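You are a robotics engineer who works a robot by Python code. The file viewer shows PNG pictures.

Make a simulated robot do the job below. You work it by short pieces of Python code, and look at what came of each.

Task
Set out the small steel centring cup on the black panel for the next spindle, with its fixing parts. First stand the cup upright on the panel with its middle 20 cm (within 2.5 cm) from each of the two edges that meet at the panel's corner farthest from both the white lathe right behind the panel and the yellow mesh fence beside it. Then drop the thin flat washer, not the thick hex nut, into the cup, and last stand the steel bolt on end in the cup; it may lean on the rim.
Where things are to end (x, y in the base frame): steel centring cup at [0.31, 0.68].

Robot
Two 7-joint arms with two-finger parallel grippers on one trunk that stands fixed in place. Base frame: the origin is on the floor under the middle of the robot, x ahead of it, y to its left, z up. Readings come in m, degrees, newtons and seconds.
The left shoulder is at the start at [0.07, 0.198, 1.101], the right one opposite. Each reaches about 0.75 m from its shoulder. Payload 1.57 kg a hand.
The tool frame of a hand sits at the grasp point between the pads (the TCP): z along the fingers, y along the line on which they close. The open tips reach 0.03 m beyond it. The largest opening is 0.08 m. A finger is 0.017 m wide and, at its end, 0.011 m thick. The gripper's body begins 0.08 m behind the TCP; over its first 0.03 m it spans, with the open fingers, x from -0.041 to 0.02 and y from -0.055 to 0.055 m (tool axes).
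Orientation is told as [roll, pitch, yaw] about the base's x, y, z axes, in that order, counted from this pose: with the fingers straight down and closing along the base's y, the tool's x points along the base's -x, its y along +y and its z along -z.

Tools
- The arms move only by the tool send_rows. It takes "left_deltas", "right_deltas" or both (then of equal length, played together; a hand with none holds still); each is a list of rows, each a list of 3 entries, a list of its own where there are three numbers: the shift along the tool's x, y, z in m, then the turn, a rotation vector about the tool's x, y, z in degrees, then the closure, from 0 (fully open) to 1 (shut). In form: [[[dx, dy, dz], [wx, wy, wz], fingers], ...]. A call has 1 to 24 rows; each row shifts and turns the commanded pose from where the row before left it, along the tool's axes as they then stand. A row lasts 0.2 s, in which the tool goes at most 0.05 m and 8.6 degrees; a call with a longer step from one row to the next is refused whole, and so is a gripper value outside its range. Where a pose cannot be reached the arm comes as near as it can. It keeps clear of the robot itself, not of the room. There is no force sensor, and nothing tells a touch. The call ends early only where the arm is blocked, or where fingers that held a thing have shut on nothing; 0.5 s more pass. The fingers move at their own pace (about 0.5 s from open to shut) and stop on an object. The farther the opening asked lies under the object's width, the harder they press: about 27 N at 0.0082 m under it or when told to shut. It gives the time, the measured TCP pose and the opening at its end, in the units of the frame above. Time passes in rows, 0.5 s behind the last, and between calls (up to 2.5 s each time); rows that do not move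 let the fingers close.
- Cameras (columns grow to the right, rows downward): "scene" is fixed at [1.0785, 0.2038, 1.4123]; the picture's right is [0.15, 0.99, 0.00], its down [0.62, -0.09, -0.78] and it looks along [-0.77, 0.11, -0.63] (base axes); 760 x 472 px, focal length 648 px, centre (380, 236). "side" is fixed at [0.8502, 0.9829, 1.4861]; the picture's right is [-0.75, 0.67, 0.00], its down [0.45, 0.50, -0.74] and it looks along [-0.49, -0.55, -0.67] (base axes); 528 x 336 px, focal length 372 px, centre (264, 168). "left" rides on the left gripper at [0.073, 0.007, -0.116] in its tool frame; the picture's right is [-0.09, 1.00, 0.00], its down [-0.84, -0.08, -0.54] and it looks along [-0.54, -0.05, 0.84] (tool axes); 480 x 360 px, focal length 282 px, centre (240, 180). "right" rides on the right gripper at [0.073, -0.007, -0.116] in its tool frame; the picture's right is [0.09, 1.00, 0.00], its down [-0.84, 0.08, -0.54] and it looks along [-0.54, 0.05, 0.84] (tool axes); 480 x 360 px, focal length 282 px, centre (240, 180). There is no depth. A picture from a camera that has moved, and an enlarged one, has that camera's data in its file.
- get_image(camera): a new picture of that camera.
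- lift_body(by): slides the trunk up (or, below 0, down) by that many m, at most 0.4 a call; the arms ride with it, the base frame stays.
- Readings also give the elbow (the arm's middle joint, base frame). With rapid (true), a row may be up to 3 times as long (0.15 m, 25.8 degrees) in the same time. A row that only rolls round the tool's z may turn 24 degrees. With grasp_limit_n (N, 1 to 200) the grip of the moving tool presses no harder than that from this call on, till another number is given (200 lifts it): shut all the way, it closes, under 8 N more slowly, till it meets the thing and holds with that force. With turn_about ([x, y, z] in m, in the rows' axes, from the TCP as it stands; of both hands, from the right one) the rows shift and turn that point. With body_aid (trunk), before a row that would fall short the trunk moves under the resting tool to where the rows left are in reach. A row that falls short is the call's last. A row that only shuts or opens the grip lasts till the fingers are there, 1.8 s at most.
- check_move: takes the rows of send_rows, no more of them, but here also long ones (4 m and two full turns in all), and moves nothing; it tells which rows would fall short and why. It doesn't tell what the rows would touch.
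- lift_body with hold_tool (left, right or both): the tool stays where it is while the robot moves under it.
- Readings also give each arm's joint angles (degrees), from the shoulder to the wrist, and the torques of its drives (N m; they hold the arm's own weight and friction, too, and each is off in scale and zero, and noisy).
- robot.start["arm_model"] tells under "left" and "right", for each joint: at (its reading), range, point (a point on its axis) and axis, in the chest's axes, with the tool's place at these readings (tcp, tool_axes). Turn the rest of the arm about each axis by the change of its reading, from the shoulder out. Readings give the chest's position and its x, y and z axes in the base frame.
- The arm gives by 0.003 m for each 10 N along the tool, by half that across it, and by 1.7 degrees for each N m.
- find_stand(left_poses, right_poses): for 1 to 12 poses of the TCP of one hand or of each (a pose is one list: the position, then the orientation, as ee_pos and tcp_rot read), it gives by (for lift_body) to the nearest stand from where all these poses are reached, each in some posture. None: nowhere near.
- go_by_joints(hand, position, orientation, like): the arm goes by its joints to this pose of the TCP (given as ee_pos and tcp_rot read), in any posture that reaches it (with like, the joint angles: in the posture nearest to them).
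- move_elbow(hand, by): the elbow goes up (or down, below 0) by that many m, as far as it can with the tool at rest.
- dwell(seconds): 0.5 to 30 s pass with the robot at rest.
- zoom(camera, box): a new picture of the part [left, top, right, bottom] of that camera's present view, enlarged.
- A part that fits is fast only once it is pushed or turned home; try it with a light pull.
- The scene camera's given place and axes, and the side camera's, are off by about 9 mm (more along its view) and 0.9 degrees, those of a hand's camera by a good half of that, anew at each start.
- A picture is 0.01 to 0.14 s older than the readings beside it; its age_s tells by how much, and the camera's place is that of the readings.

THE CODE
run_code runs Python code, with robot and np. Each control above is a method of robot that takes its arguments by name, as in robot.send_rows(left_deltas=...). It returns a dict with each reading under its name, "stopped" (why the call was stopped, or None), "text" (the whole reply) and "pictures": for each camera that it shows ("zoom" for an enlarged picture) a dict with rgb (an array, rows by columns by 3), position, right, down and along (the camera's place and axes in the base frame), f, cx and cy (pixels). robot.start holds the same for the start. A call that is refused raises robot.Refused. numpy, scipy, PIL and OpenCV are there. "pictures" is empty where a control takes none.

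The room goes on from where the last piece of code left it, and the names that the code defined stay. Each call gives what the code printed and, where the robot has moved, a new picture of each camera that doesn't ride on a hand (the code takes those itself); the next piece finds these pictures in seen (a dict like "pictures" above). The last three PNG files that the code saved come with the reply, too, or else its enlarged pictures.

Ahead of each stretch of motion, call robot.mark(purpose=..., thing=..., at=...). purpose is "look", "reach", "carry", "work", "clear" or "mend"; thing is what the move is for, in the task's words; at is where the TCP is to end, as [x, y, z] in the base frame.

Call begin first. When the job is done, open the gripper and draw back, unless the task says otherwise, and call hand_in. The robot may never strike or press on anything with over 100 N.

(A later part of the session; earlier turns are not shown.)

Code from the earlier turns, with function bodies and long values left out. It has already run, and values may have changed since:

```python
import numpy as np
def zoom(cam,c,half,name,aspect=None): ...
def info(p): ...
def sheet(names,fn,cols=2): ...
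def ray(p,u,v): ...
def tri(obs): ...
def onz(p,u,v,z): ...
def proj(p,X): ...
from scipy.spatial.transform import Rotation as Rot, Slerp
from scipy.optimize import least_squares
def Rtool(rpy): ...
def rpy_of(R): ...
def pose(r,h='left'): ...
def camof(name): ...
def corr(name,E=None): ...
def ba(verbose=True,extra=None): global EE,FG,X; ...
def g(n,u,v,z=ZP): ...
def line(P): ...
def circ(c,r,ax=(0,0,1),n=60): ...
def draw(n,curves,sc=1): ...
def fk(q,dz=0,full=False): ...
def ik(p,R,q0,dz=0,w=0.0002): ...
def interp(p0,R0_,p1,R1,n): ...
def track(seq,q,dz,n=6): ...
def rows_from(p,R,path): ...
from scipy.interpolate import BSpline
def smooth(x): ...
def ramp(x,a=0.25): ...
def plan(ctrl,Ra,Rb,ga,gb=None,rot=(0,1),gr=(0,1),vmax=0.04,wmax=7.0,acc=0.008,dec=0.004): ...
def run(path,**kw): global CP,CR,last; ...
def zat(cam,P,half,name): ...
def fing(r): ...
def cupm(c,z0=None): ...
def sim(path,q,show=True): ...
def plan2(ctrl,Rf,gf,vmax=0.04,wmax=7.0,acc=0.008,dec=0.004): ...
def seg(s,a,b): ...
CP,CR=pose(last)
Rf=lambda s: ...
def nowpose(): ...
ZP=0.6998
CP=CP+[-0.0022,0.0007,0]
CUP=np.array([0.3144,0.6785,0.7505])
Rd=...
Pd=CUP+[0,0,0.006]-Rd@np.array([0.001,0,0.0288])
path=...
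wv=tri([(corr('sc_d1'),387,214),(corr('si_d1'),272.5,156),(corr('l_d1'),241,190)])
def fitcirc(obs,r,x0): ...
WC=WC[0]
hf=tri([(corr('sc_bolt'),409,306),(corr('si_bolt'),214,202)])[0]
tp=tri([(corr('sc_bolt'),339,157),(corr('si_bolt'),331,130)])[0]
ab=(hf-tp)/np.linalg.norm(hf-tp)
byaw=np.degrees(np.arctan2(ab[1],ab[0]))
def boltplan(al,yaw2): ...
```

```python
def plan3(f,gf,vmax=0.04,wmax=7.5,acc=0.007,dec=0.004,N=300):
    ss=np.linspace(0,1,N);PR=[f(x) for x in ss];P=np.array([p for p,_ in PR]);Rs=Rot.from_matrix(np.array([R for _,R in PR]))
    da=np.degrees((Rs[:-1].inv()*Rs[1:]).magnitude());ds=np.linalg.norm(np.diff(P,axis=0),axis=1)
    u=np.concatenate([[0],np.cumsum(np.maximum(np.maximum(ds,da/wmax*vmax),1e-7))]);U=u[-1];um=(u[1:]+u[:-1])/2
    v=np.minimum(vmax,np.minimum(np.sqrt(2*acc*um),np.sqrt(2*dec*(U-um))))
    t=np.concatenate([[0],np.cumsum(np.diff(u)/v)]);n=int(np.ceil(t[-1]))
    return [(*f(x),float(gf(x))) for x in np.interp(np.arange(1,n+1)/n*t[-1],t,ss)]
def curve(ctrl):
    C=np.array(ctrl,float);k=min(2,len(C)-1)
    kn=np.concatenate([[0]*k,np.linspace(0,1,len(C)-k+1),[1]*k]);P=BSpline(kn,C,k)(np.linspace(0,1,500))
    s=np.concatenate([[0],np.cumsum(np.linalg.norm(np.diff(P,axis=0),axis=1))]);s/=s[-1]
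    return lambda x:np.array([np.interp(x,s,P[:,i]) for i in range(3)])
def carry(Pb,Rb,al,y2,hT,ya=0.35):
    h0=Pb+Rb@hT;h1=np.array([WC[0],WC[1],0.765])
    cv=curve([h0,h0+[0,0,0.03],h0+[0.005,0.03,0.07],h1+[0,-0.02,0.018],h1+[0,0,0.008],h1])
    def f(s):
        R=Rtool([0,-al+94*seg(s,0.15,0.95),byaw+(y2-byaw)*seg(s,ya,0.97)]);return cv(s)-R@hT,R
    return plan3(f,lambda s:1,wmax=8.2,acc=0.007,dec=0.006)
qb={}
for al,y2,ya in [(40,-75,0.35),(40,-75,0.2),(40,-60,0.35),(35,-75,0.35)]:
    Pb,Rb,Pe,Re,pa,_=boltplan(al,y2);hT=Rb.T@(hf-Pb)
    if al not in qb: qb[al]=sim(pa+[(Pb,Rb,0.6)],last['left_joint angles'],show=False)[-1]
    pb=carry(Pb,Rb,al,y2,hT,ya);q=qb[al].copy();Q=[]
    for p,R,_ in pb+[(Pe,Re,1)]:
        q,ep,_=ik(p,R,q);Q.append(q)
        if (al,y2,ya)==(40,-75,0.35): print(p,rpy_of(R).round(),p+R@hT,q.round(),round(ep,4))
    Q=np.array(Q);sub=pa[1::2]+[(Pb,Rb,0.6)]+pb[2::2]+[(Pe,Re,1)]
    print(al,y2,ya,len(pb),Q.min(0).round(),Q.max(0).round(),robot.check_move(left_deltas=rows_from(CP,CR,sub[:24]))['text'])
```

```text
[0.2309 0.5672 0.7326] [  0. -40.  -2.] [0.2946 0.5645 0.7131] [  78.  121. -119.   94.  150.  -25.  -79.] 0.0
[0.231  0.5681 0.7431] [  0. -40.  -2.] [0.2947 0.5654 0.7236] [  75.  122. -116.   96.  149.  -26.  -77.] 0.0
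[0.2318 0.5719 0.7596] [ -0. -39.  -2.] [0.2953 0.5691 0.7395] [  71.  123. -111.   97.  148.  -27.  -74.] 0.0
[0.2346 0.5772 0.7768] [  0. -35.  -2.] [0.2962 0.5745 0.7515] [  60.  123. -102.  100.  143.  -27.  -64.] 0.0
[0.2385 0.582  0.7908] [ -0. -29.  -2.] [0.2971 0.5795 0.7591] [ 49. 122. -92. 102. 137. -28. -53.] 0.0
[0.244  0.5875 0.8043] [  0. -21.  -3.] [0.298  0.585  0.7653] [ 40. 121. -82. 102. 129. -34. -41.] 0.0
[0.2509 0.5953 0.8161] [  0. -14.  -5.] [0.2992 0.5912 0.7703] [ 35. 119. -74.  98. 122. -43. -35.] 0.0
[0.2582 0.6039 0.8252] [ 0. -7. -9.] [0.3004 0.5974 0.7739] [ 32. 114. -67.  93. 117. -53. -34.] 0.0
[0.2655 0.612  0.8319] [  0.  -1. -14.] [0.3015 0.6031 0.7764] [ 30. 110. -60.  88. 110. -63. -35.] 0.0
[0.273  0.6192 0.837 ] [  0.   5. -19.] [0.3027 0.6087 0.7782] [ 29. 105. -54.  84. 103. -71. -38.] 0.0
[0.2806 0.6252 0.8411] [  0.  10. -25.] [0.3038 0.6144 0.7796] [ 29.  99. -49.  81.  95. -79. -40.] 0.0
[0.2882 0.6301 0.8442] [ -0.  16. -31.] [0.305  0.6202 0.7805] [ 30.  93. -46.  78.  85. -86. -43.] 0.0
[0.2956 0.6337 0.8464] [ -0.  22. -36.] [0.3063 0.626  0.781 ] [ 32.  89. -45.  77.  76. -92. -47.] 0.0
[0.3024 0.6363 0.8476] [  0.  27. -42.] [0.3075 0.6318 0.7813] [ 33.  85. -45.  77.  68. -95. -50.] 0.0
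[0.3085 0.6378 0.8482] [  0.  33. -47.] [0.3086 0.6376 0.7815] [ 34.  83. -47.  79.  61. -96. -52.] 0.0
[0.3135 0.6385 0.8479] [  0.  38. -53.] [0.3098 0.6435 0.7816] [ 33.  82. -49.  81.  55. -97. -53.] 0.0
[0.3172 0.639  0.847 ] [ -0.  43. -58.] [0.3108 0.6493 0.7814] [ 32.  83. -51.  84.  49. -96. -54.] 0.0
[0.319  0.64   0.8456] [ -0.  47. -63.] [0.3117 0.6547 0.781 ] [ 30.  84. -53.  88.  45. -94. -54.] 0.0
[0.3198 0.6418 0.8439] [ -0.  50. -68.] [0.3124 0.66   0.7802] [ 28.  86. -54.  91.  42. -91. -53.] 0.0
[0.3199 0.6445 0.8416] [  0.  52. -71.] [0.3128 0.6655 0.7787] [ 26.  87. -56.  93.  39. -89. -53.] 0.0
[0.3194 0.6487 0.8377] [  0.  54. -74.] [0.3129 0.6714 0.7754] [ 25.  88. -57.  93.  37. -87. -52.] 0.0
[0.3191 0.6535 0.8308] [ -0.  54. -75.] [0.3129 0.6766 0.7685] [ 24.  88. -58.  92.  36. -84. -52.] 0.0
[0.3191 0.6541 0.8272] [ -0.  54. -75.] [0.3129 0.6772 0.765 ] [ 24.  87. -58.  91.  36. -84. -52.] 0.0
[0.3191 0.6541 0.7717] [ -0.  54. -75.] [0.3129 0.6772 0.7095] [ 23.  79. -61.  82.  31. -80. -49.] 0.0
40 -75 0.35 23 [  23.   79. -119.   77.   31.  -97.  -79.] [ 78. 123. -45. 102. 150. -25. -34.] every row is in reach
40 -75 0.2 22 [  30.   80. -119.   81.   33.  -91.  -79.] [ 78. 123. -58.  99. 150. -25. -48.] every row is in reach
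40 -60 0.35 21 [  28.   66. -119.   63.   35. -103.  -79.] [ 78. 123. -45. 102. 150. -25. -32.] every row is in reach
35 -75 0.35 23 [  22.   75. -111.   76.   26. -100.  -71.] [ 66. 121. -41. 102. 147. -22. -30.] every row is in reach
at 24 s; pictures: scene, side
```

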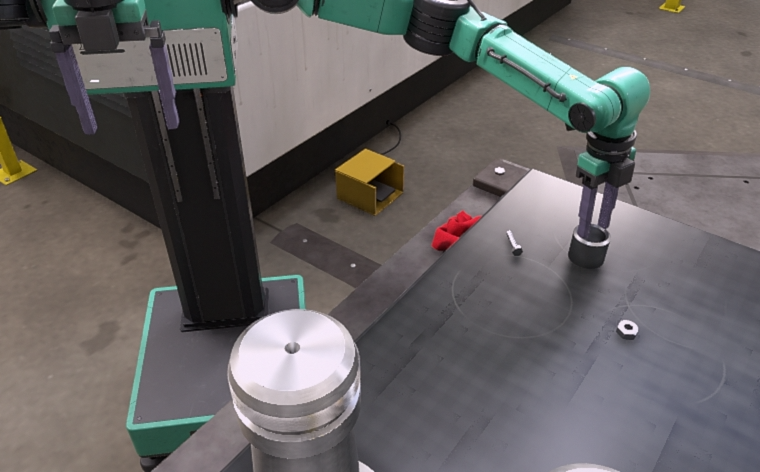

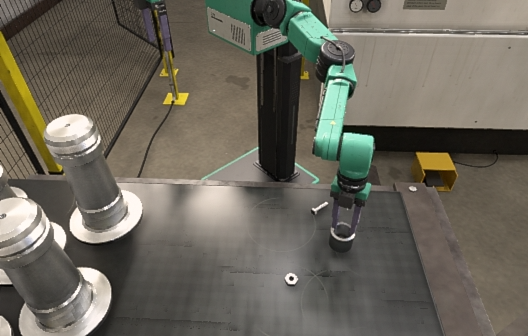

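```python
al=40
Pb,Rb,Pe,Re,pa,_=boltplan(al,-75)
robot.mark(purpose='reach',thing='steel bolt',at=Pb.tolist())
if run(pa,grasp_limit_n=200):
    b1=last;mid=tp+ab*0.015+[0,0,0.005]
    sheet([zat('scene',mid,30,'b1'),zat('side',mid,20,'b1'),zat('left',mid,45,'b1'),'l_now'],'b.png')
    def boltm(tp,hf):
        a=(hf-tp)/np.linalg.norm(hf-tp);return [circ(tp,0.005,a),circ(hf-a*0.0064,0.0098,a)]
    sheet([draw(n,boltm(tp,hf)+fing(b1)) for n in ['sc_b1','si_b1','l_b1']],'c.png')
    for n in ['sc_b1','si_b1','l_b1']: print(n,[proj(corr(n),f[1:3]).round(0).tolist() for f in fing(b1)],proj(corr(n),tp))
    print(nowpose()[0])
```

```text
18 rows; stopped: None t 28.2 pos [0.2294 0.5669 0.7371] rot [0.3, -40.0, -2.6] err [ 0.0005 -0.0002 -0.0014] [ 0.23 -0.01  0.06] open 0.0313
  q [80.0, 124.4, -118.9, 97.6, 142.1, -25.2, -72.9] tau [-0.8, 1.67, 5.73, -0.81, -0.09, 0.34, -0.04] chest [0.0016, 0.0016, 1.1002] elbow [-0.0548, 0.4193, 1.1089]
b.png 760 472
c.png 760 472
sc_b1 [[[316.0, 216.0], [297.0, 218.0]], [[462.0, 207.0], [441.0, 209.0]]] [362.7926 220.3269]
si_b1 [[[233.0, 127.0], [256.0, 131.0]], [[305.0, 182.0], [327.0, 186.0]]] [297.5079 163.2793]
l_b1 [[[134.0, 249.0], [116.0, 150.0]], [[354.0, 231.0], [348.0, 130.0]]] [227.8738  96.9512]
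[0.228  0.5663 0.7371]
at 28 s; pictures: scene, side, b.png, c.png
```

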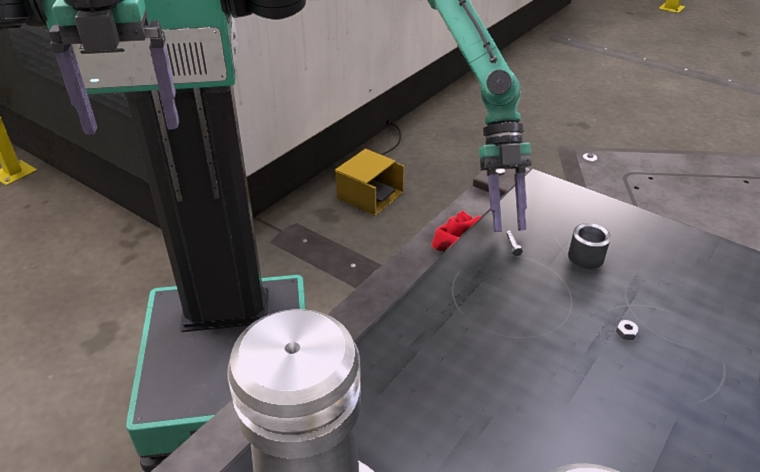

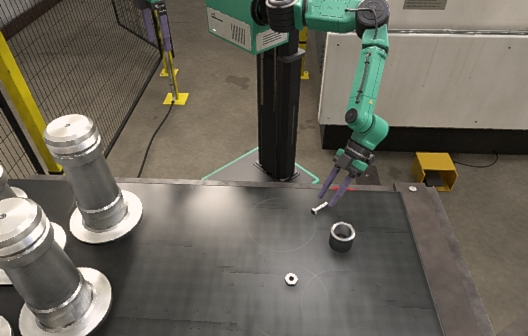

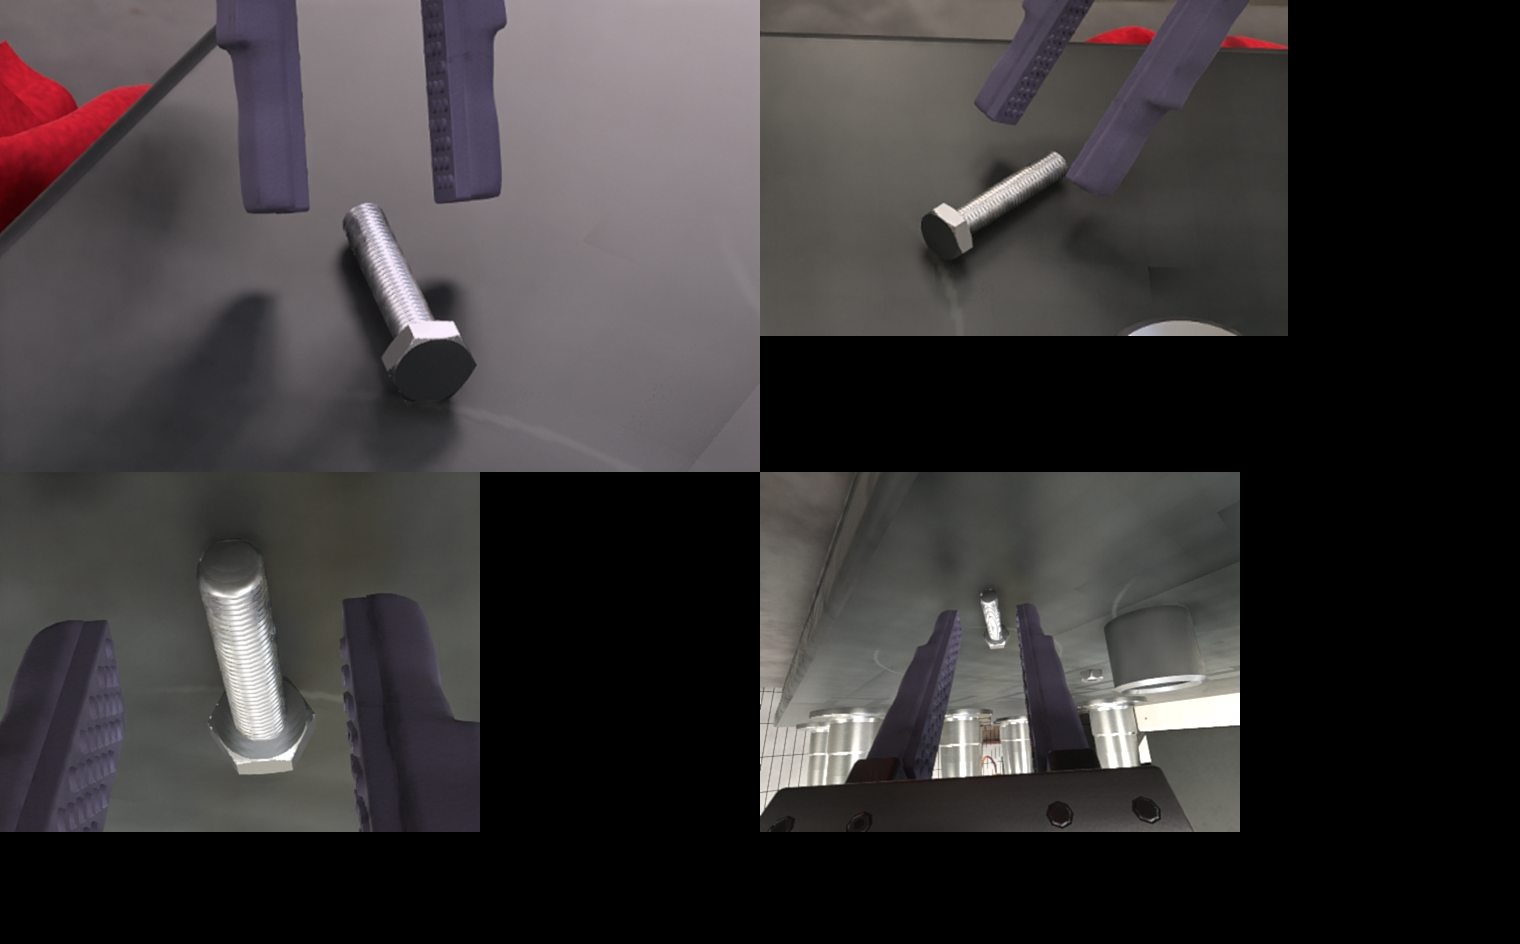

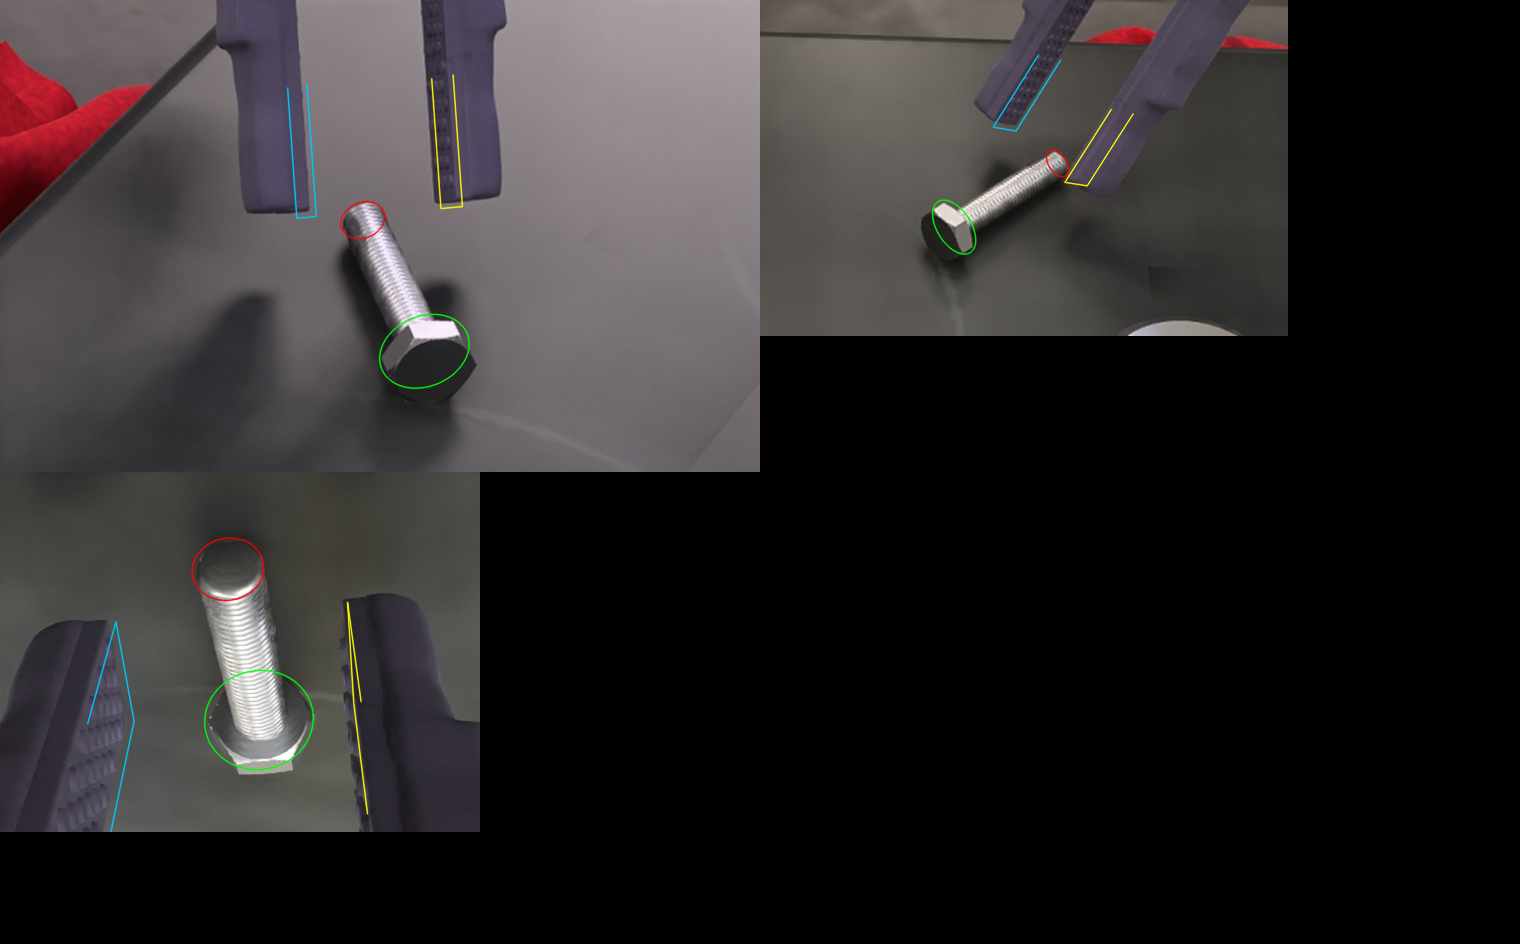

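```python
T=lambda *o:tri([(corr(n),u,v) for n,u,v in o])
print('tip',T(('sc_b1',363,220),('si_b1',297.5,163.3),('l_b1',231,96)))
a1=T(('si_b1',255,125),('l_b1',107,148.5));a2=T(('sc_b1',436,203),('l_b1',343,127));a3=T(('sc_b1',309,210),('si_b1',234,122),('l_b1',126,248));a4=T(('sc_b1',456,201),('si_b1',307,177))
print(a1,a2,a3,a4,sep='\n')
apx=(a1[0]+a2[0])/2;print(apx,apx-tp)
```

```text
tip (array([0.2383, 0.567 , 0.7048]), [0.0001, 0.0002, 0.0003])
(array([0.2399, 0.5488, 0.7101]), [0.0004, 0.0004])
(array([0.2408, 0.5822, 0.71  ]), [0.0, 0.0])
(array([0.2518, 0.5485, 0.7204]), [0.0002, 0.0001, 0.0002])
(array([0.2529, 0.5814, 0.7204]), [0.0001, 0.0001])
[0.2403 0.5655 0.7101] [ 0.002  -0.0013  0.0052]
at 28 s; pictures: none, as the robot has not moved
```

```python
d=np.array([0.0036,0.0012,-0.0093])
path=[(CP+d*np.array([a,a,b]),CR,gq) for a,b,gq in [(0.5,0.35,0.66),(0.9,0.75,0.7),(1,1,0.7)]]
if run(path):
    p,R=nowpose();print(p,p+R@[0.008,0,0.0291])
    apz=(p+R@[0.008,0,0.0291])
    if abs(apz[2]-0.7005)<0.0013 and abs(apz[0]-0.244)<0.0025:
        run([(CP,CR,1.0)])
    b2=last
    sheet([zat('scene',mid,30,'b2'),zat('side',mid,20,'b2'),zat('left',mid,45,'b2'),'l_now'],'b.png')
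```

```text
3 rows; stopped: None t 29.1 pos [0.2325 0.5676 0.7289] rot [0.2, -40.1, -2.5] err [ 0.     -0.0007 -0.0003] [ 0.15 -0.11  0.09] open 0.0243
  q [82.6, 122.7, -121.6, 95.4, 142.4, -25.1, -73.7] tau [-0.95, 1.02, 5.81, -0.71, -0.11, 0.37, 0.02] chest [0.0015, 0.0016, 1.1002] elbow [-0.048, 0.4211, 1.1001]
[0.2318 0.5684 0.7276] [0.2444 0.5678 0.7002]
1 rows; stopped: None t 29.9 pos [0.2319 0.567  0.728 ] rot [0.7, -40.1, -2.8] err [-0.0006 -0.0013 -0.0012] [ 0.53 -0.12  0.12] open 0.0084
  q [82.3, 122.9, -121.5, 95.9, 142.3, -24.4, -73.8] tau [-0.87, 2.06, 4.95, -0.85, -0.18, 0.17, -0.06] chest [0.0015, 0.0014, 1.1003] elbow [-0.048, 0.4205, 1.1022]
b.png 760 472
at 30 s; pictures: scene, side, b.png
```

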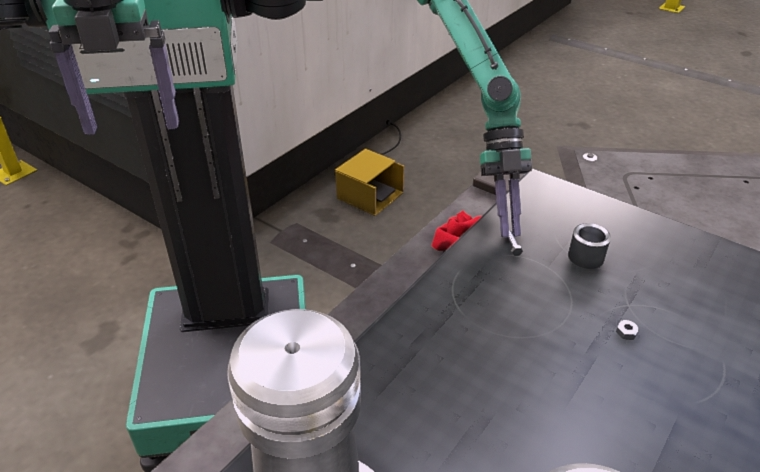

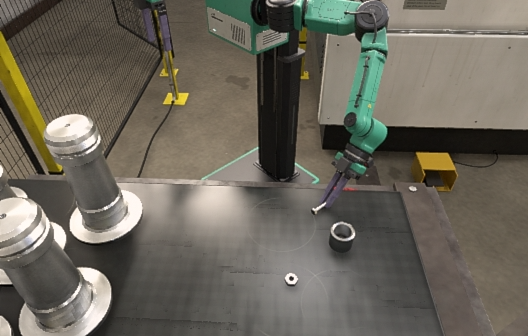

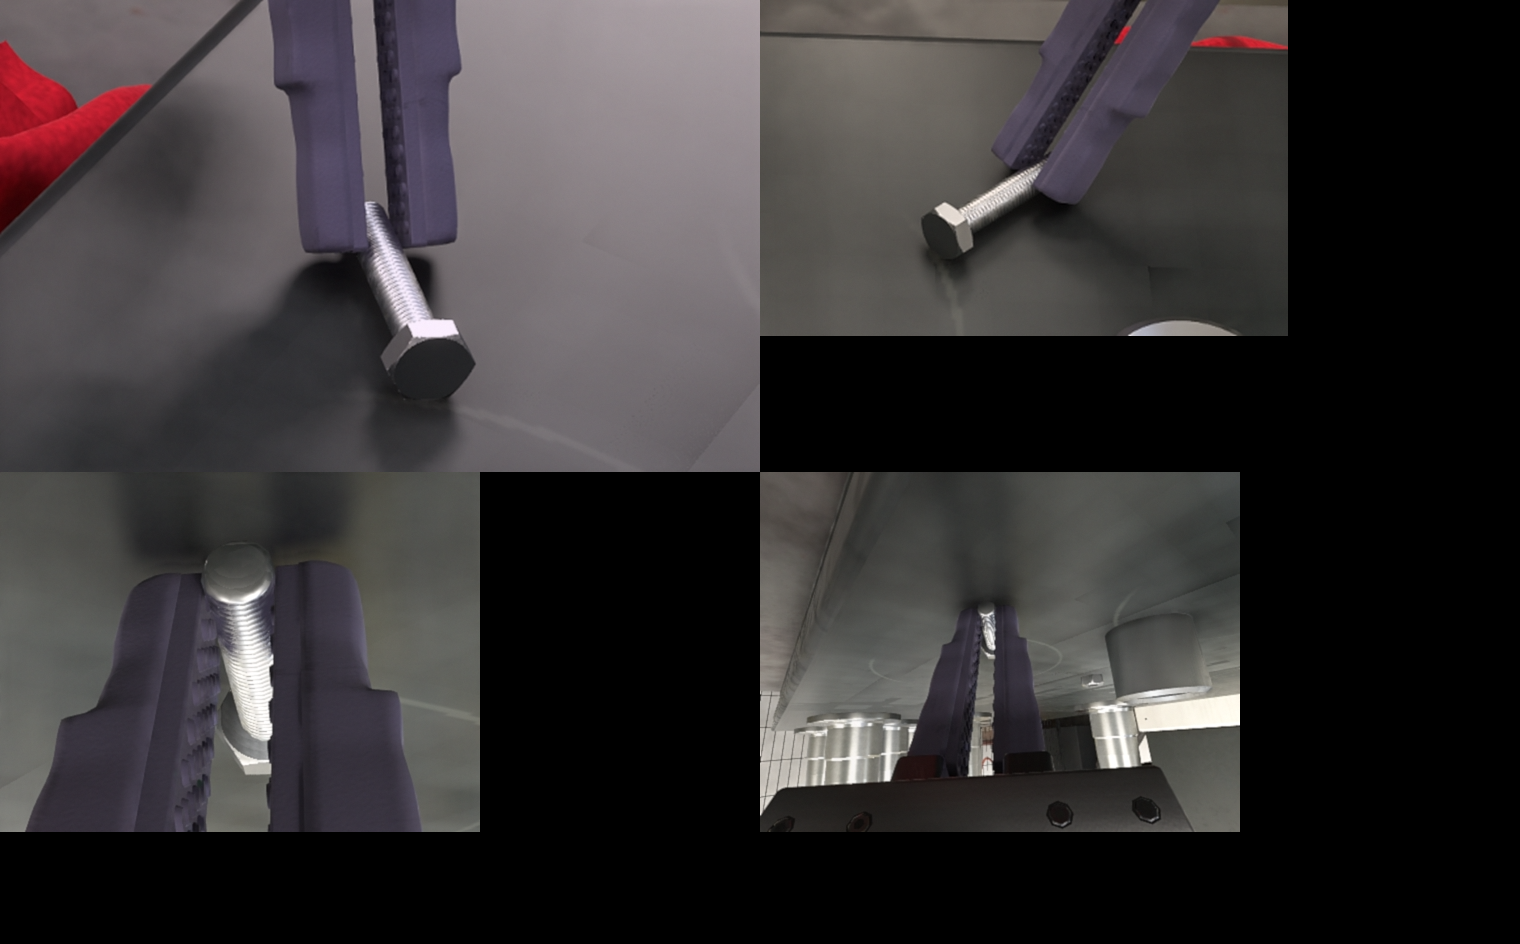

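```python
p,R=nowpose();hT=R.T@(hf-p);tT=R.T@(tp-p);print(hT,tT);hT[1]=0;tT[1]=0
pb=carry(CP.copy(),CR.copy(),40,-75,hT,0.2);Re=pb[-1][1]
print(len(pb),robot.check_move(left_deltas=rows_from(CP,CR,pb+[(WC-Re@hT,Re,1)]))['text'])
Q=sim(pb,last['left_joint angles'],show=False);print(Q.min(0),Q.max(0))
robot.mark(purpose='carry',thing='steel bolt',at=(WC-Re@hT).tolist())
if run(pb):
    b3=last;m=CUP+[0,0,0.03]
    sheet([zat('scene',m,36,'b3'),zat('side',m,26,'b3'),zat('left',m,70,'b3'),'l_now'],'b.png')
    p,R=nowpose();print(p+R@hT,p+R@tT)
    sheet([draw(n,boltm(p+R@tT,p+R@hT)+[circ(WC,0.012),circ(CUP,0.026)]) for n in ['sc_b3','si_b3','l_b3']],'c.png')
```

```text
[-0.0346 -0.0009  0.0548] [ 0.011  -0.001   0.0216]
22 every row is in reach
[  40.6958   87.8339 -119.9946   81.9598   36.6906  -90.7288  -72.9247] [ 81.3743 125.0554 -65.7454 100.0601 142.1812 -25.6314 -48.461 ]
22 rows; stopped: None t 34.6 pos [0.3191 0.6541 0.8251] rot [0.7, 54.2, -74.1] err [ 0.      0.0001 -0.0001] [ 0.3  -0.34  0.33] open 0.0084
  q [33.0, 87.9, -67.8, 92.5, 36.2, -84.3, -50.1] tau [5.45, 9.8, 5.89, -0.46, -0.96, -0.26, 0.02] chest [0.003, 0.0011, 1.1004] elbow [0.0982, 0.4468, 1.0772]
b.png 760 472
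[0.3147 0.6764 0.7643] [0.3143 0.6761 0.8208]
c.png 760 472
at 35 s; pictures: scene, side, b.png, c.png
```

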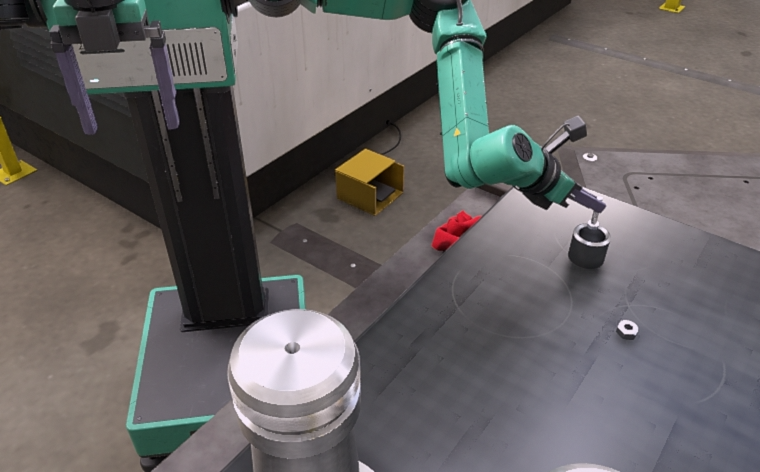

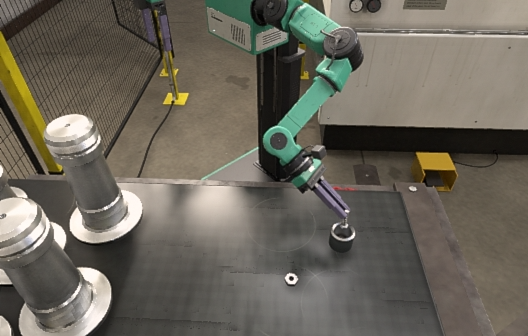

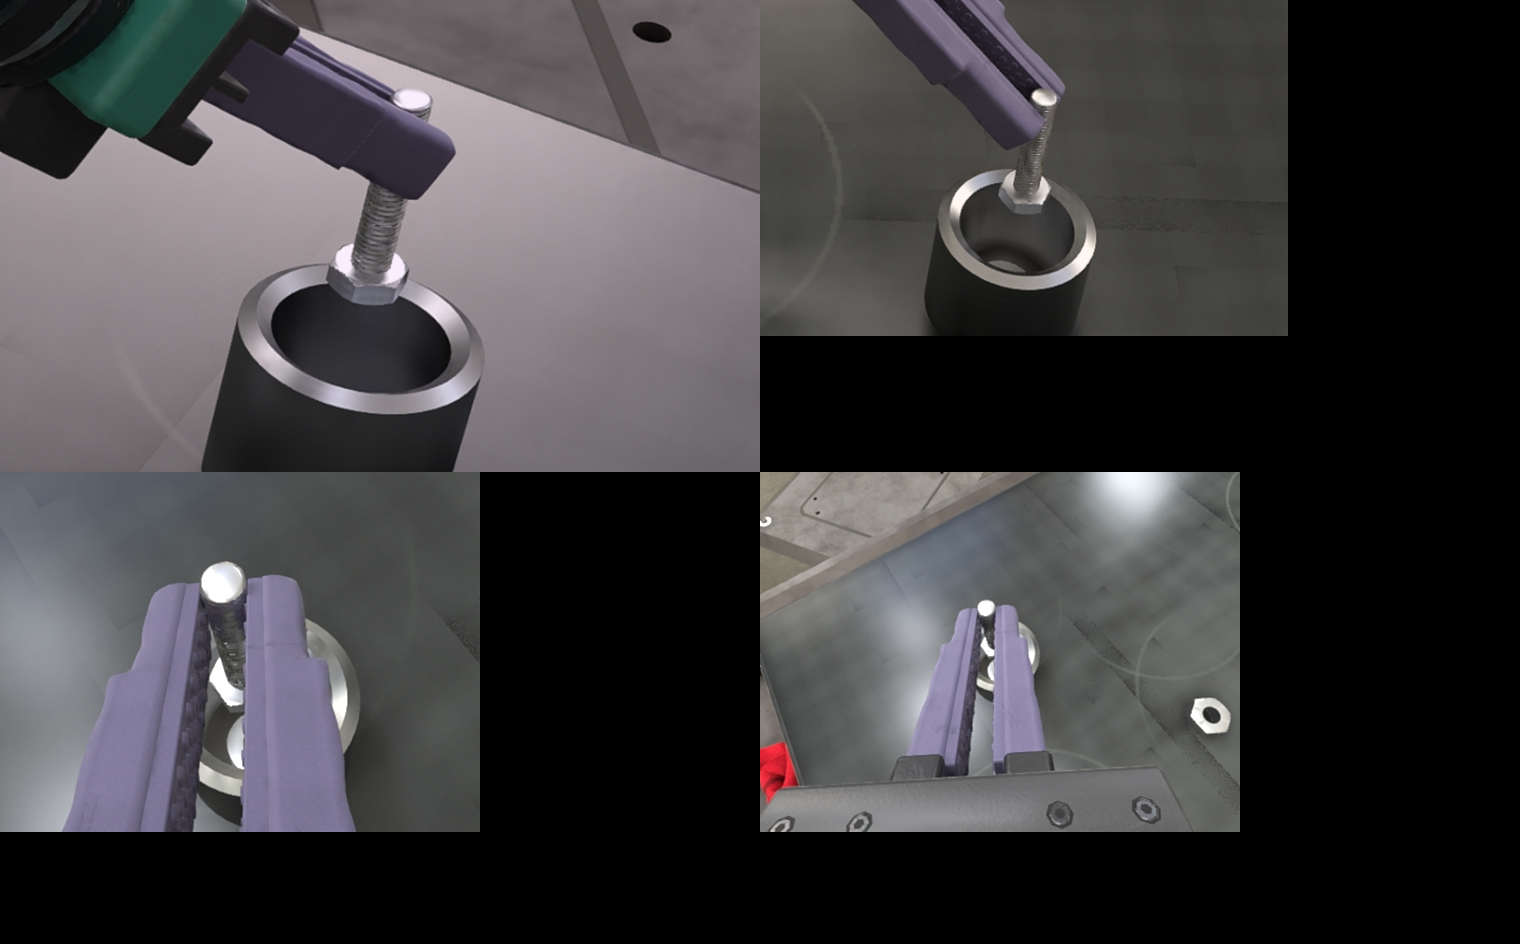

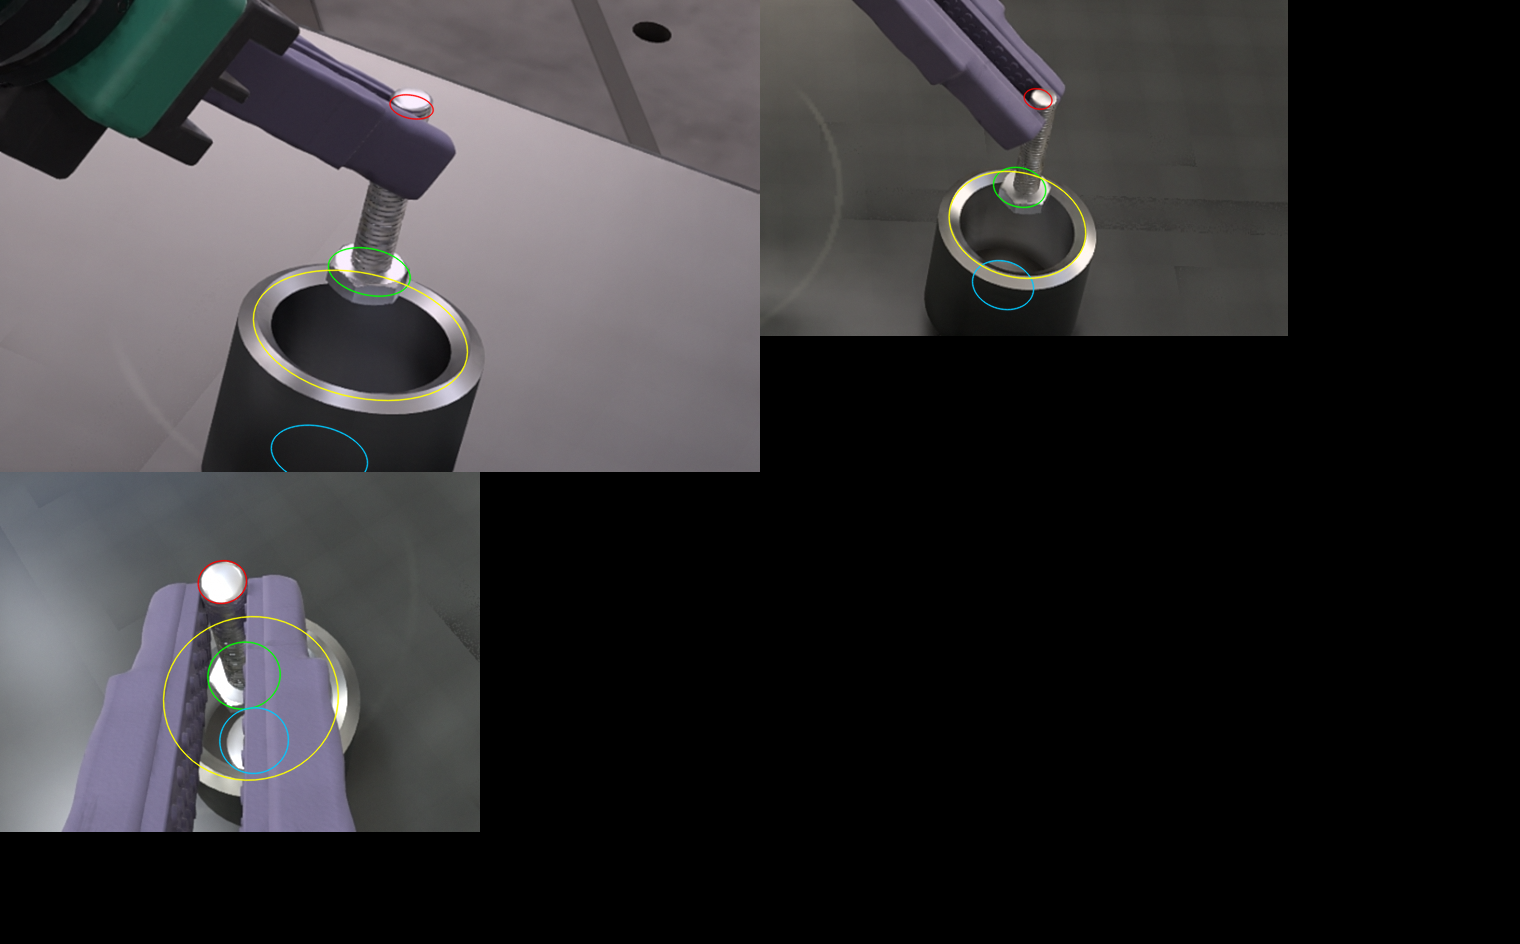

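```python
t3=T(('sc_b3',412,100.5),('si_b3',284,97.5));h3=T(('sc_b3',369,268),('si_b3',265,189.5));print(t3,h3)
ax=(t3[0]-h3[0]);print(np.linalg.norm(ax));ax/=np.linalg.norm(ax);print(ax)
H=(h3[0]-ax*0.0064+t3[0]-ax*0.0564)/2;d=np.array([0.3140,0.6793,0.7092])-H;print(H,d)
if abs(d[:2]).max()<0.005 and ax[2]>0.998:
    path=plan([CP,CP+[d[0],d[1],-0.015],CP+[d[0],d[1],-0.03],CP+d],CR,CR,1,acc=0.004,dec=0.0015)
    if run(path):
        b4=last;m=CUP+[0,0,0.0]
        sheet([zat('scene',m,36,'b4'),zat('side',m,22,'b4'),zat('left',m,70,'b4'),'l_now'],'b.png')
        p,R=nowpose();print(p+R@hT,p+R@tT)
```

```text
(array([0.3122, 0.6772, 0.821 ]), [0.0001, 0.0001]) (array([0.3125, 0.6777, 0.7696]), [0.0005, 0.0005])
0.05135801047327026
[-0.0059 -0.0101  0.9999]
[0.3126 0.6777 0.7639] [ 0.0014  0.0016 -0.0547]
10 rows; stopped: None t 37.0 pos [0.3198 0.6551 0.7708] rot [0.5, 54.3, -74.7] err [-0.0007 -0.0005  0.0003] [ 0.37 -0.2  -0.11] open 0.0084
  q [30.0, 80.2, -69.9, 83.4, 32.8, -79.4, -47.3] tau [5.34, 8.71, 5.19, -0.86, -0.75, -0.24, 0.04] chest [0.0028, 0.0008, 1.1005] elbow [0.113, 0.4414, 1.0484]
b.png 760 472
[0.3143 0.6799 0.7124] [0.3141 0.6797 0.7688]
at 37 s; pictures: scene, side, b.png
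```

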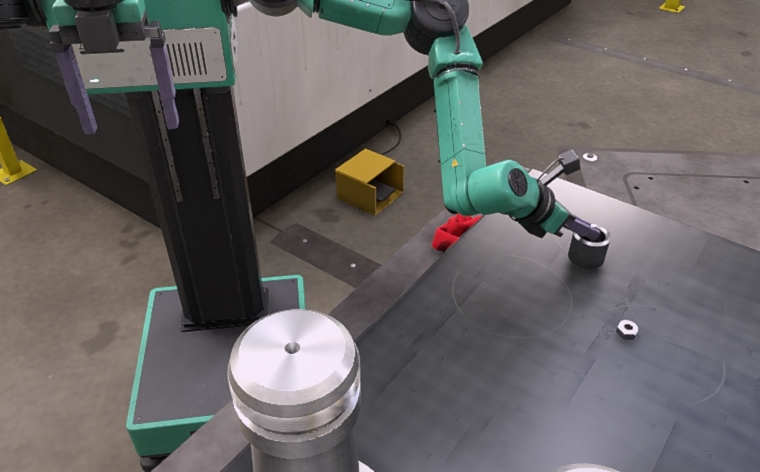

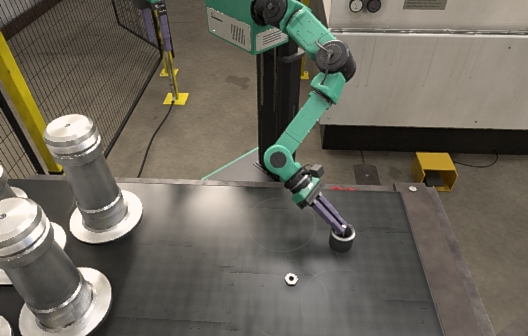

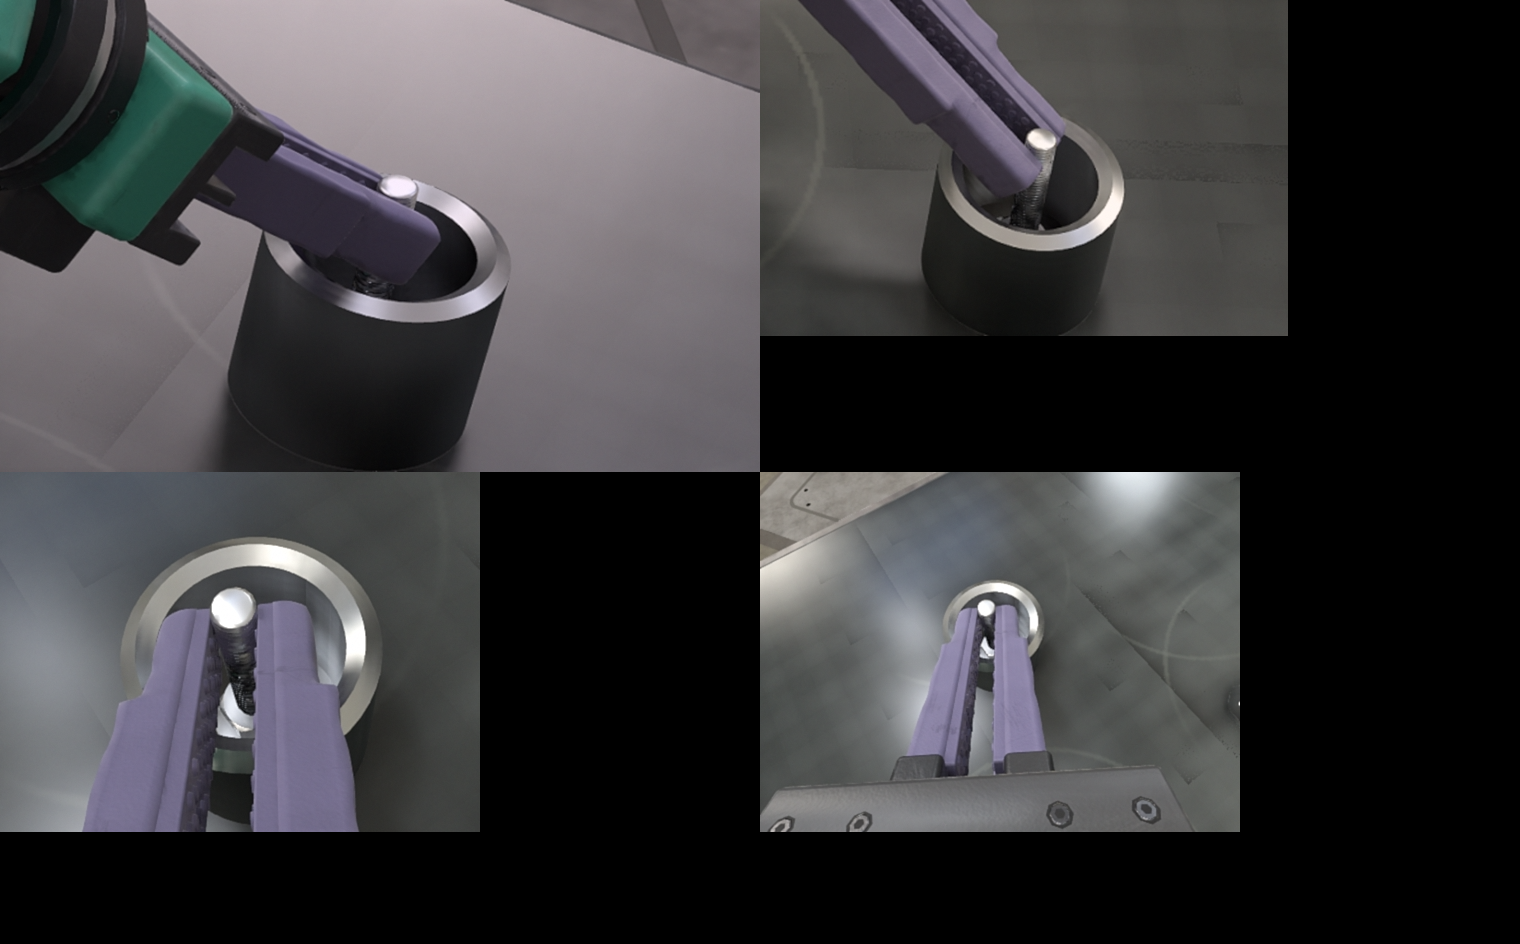

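```python
t4=T(('sc_b4',398,187),('si_b4',281.5,138.5));print(t4,t4[0]-t3[0],d)
print(nowpose()[0])
sheet([zat('scene',CUP+[0,0,.005],22,'b5'),zat('side',CUP+[0,0,.005],14,'b5'),zat('left',WC+[0,0,.01],28,'b5')],'b.png')
```

```text
(array([0.3129, 0.6787, 0.7669]), [0.0, 0.0]) [ 0.0006  0.0015 -0.054 ] [ 0.0014  0.0016 -0.0547]
[0.3202 0.6566 0.7725]
b.png 760 472
at 37 s; pictures: b.png
```

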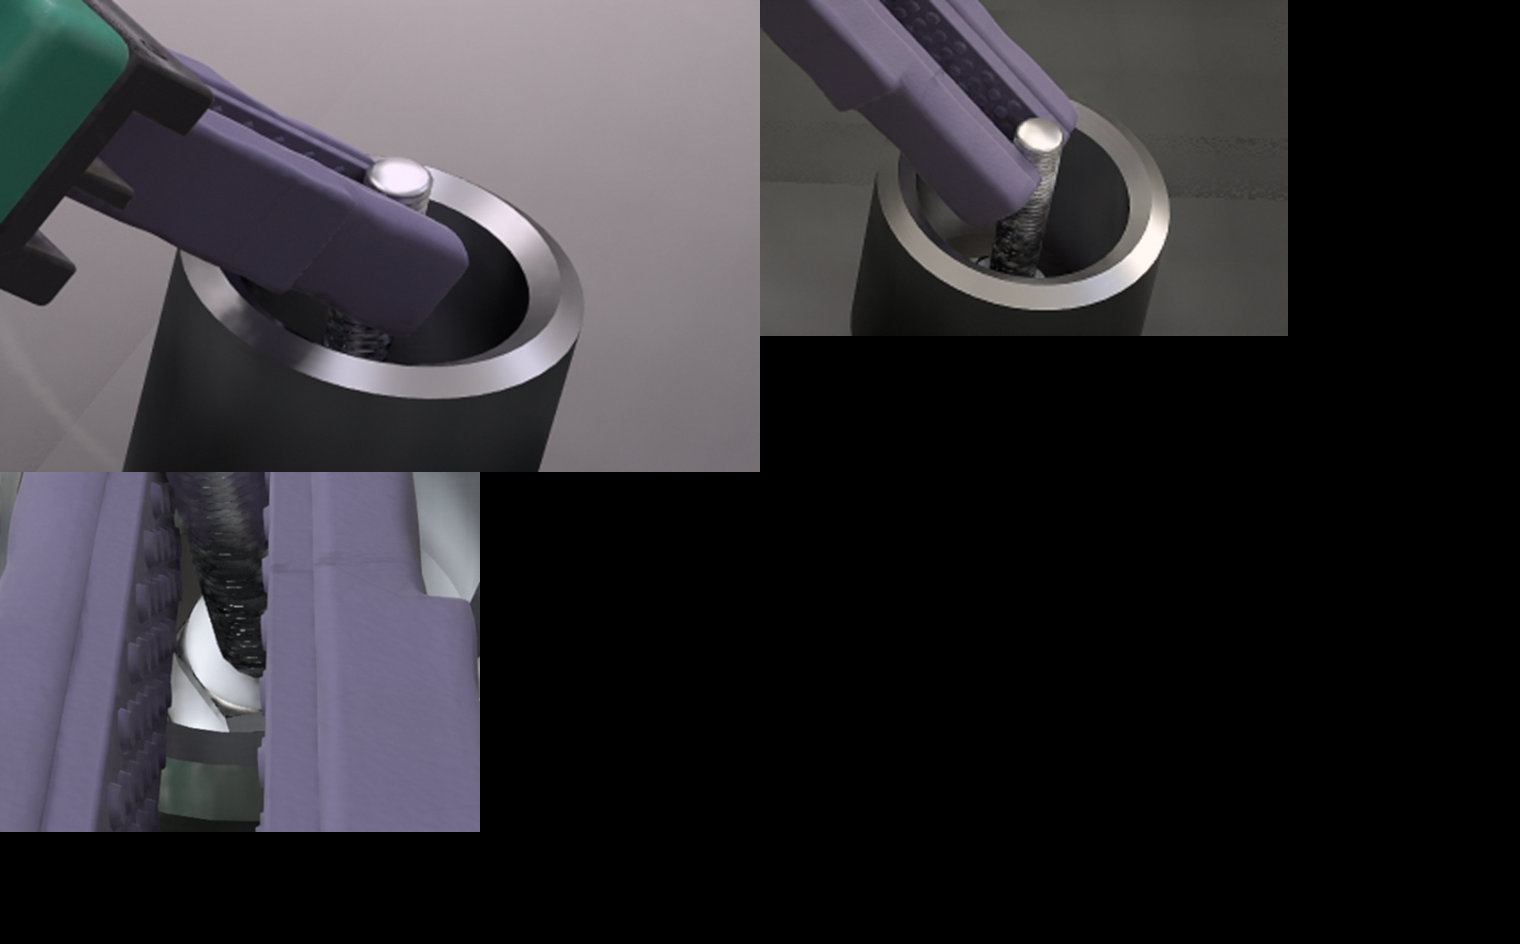

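```python
robot.mark(purpose='clear',thing='steel bolt',at=CP.tolist())
run([(CP,CR,0.79)]);b6=last
sheet([zat('scene',CUP+[0,0,.005],22,'b6'),zat('side',CUP+[0,0,.005],14,'b6'),zat('left',CUP,60,'b6')],'b.png')
```

```text
1 rows; stopped: None t 37.5 pos [0.3202 0.6559 0.7712] rot [0.4, 54.4, -74.8] err [-0.0003  0.0003  0.0007] [ 0.45 -0.12 -0.12] open 0.0166
  q [30.1, 80.0, -69.9, 83.1, 32.7, -79.5, -47.5] tau [4.95, 8.93, 4.87, -0.25, -0.41, -0.14, 0.05] chest [0.0029, 0.0008, 1.1005] elbow [0.1153, 0.4393, 1.0437]
b.png 760 472
at 38 s; pictures: scene, side, b.png
```

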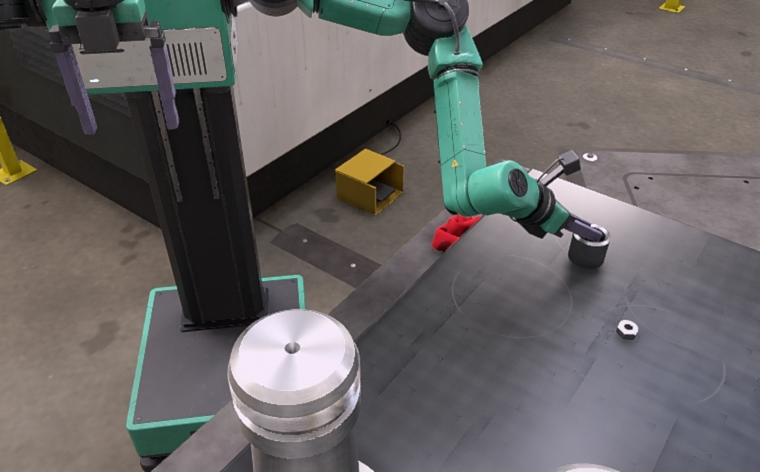

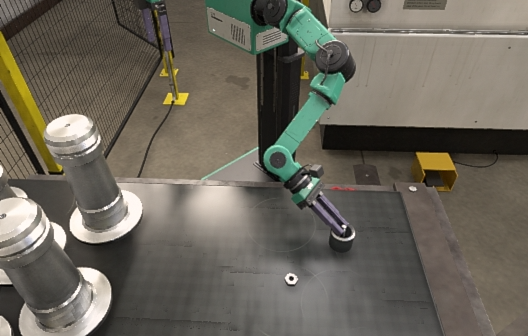

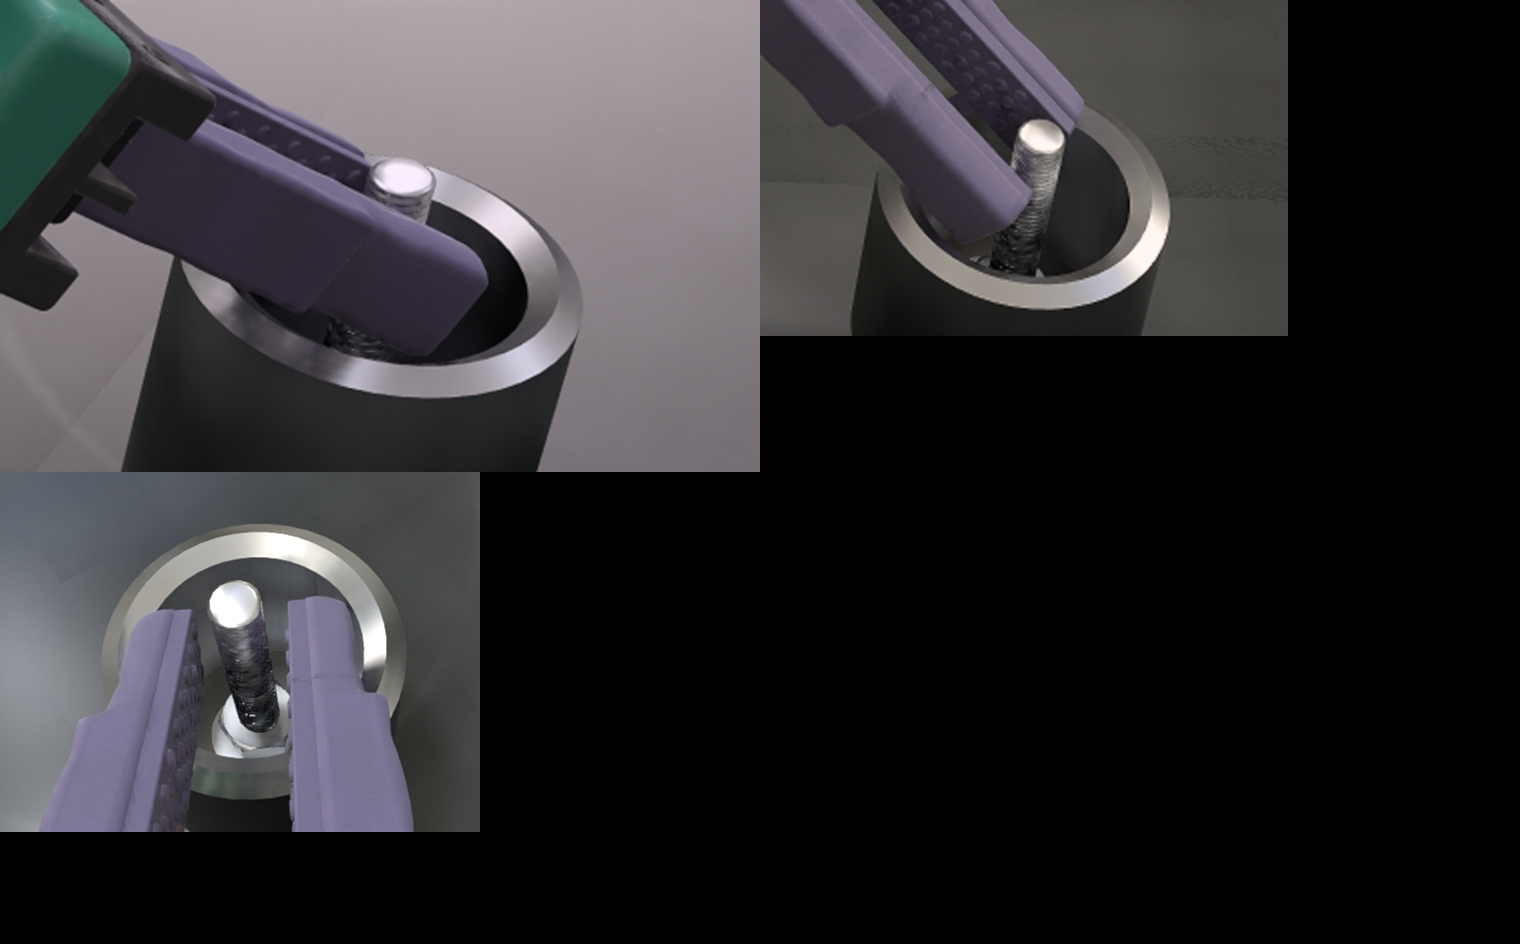

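```python
back=-CR[:,2].copy();back[2]=0;back/=np.linalg.norm(back);upv=np.array([0,0,1.])
Pf=CP+back*0.06+upv*0.115
path=plan([CP,CP+back*0.004+upv*0.025,CP+back*0.025+upv*0.065,Pf],CR,CR,0.79,0.0,gr=(0.15,0.7),acc=0.004,dec=0.006)
robot.mark(purpose='clear',thing='steel bolt',at=Pf.tolist())
if run(path):
    sheet([zat('scene',CUP+[0,0,-.01],30,'f'),zat('side',CUP+[0,0,-.01],20,'f'),zat('left',CUP,40,'f'),'l_now'],'b.png')
    print(proj(corr('sc_f'),CUP),proj(corr('si_f'),CUP))
```

```text
11 rows; stopped: None t 40.0 pos [0.335  0.5969 0.8864] rot [0.6, 54.0, -74.1] err [-0.0011 -0.0007  0.0009] [ 0.09 -0.34  0.41] open 0.0801
  q [36.7, 90.7, -61.3, 106.6, 39.2, -99.4, -51.0] tau [6.13, 7.87, 6.49, -0.25, -0.93, -0.33, 0.0] chest [0.0029, 0.0008, 1.1004] elbow [0.0923, 0.4489, 1.0913]
b.png 760 472
[395.1904 204.3863] [271.8679 148.0612]
at 40 s; pictures: scene, side, b.png
```

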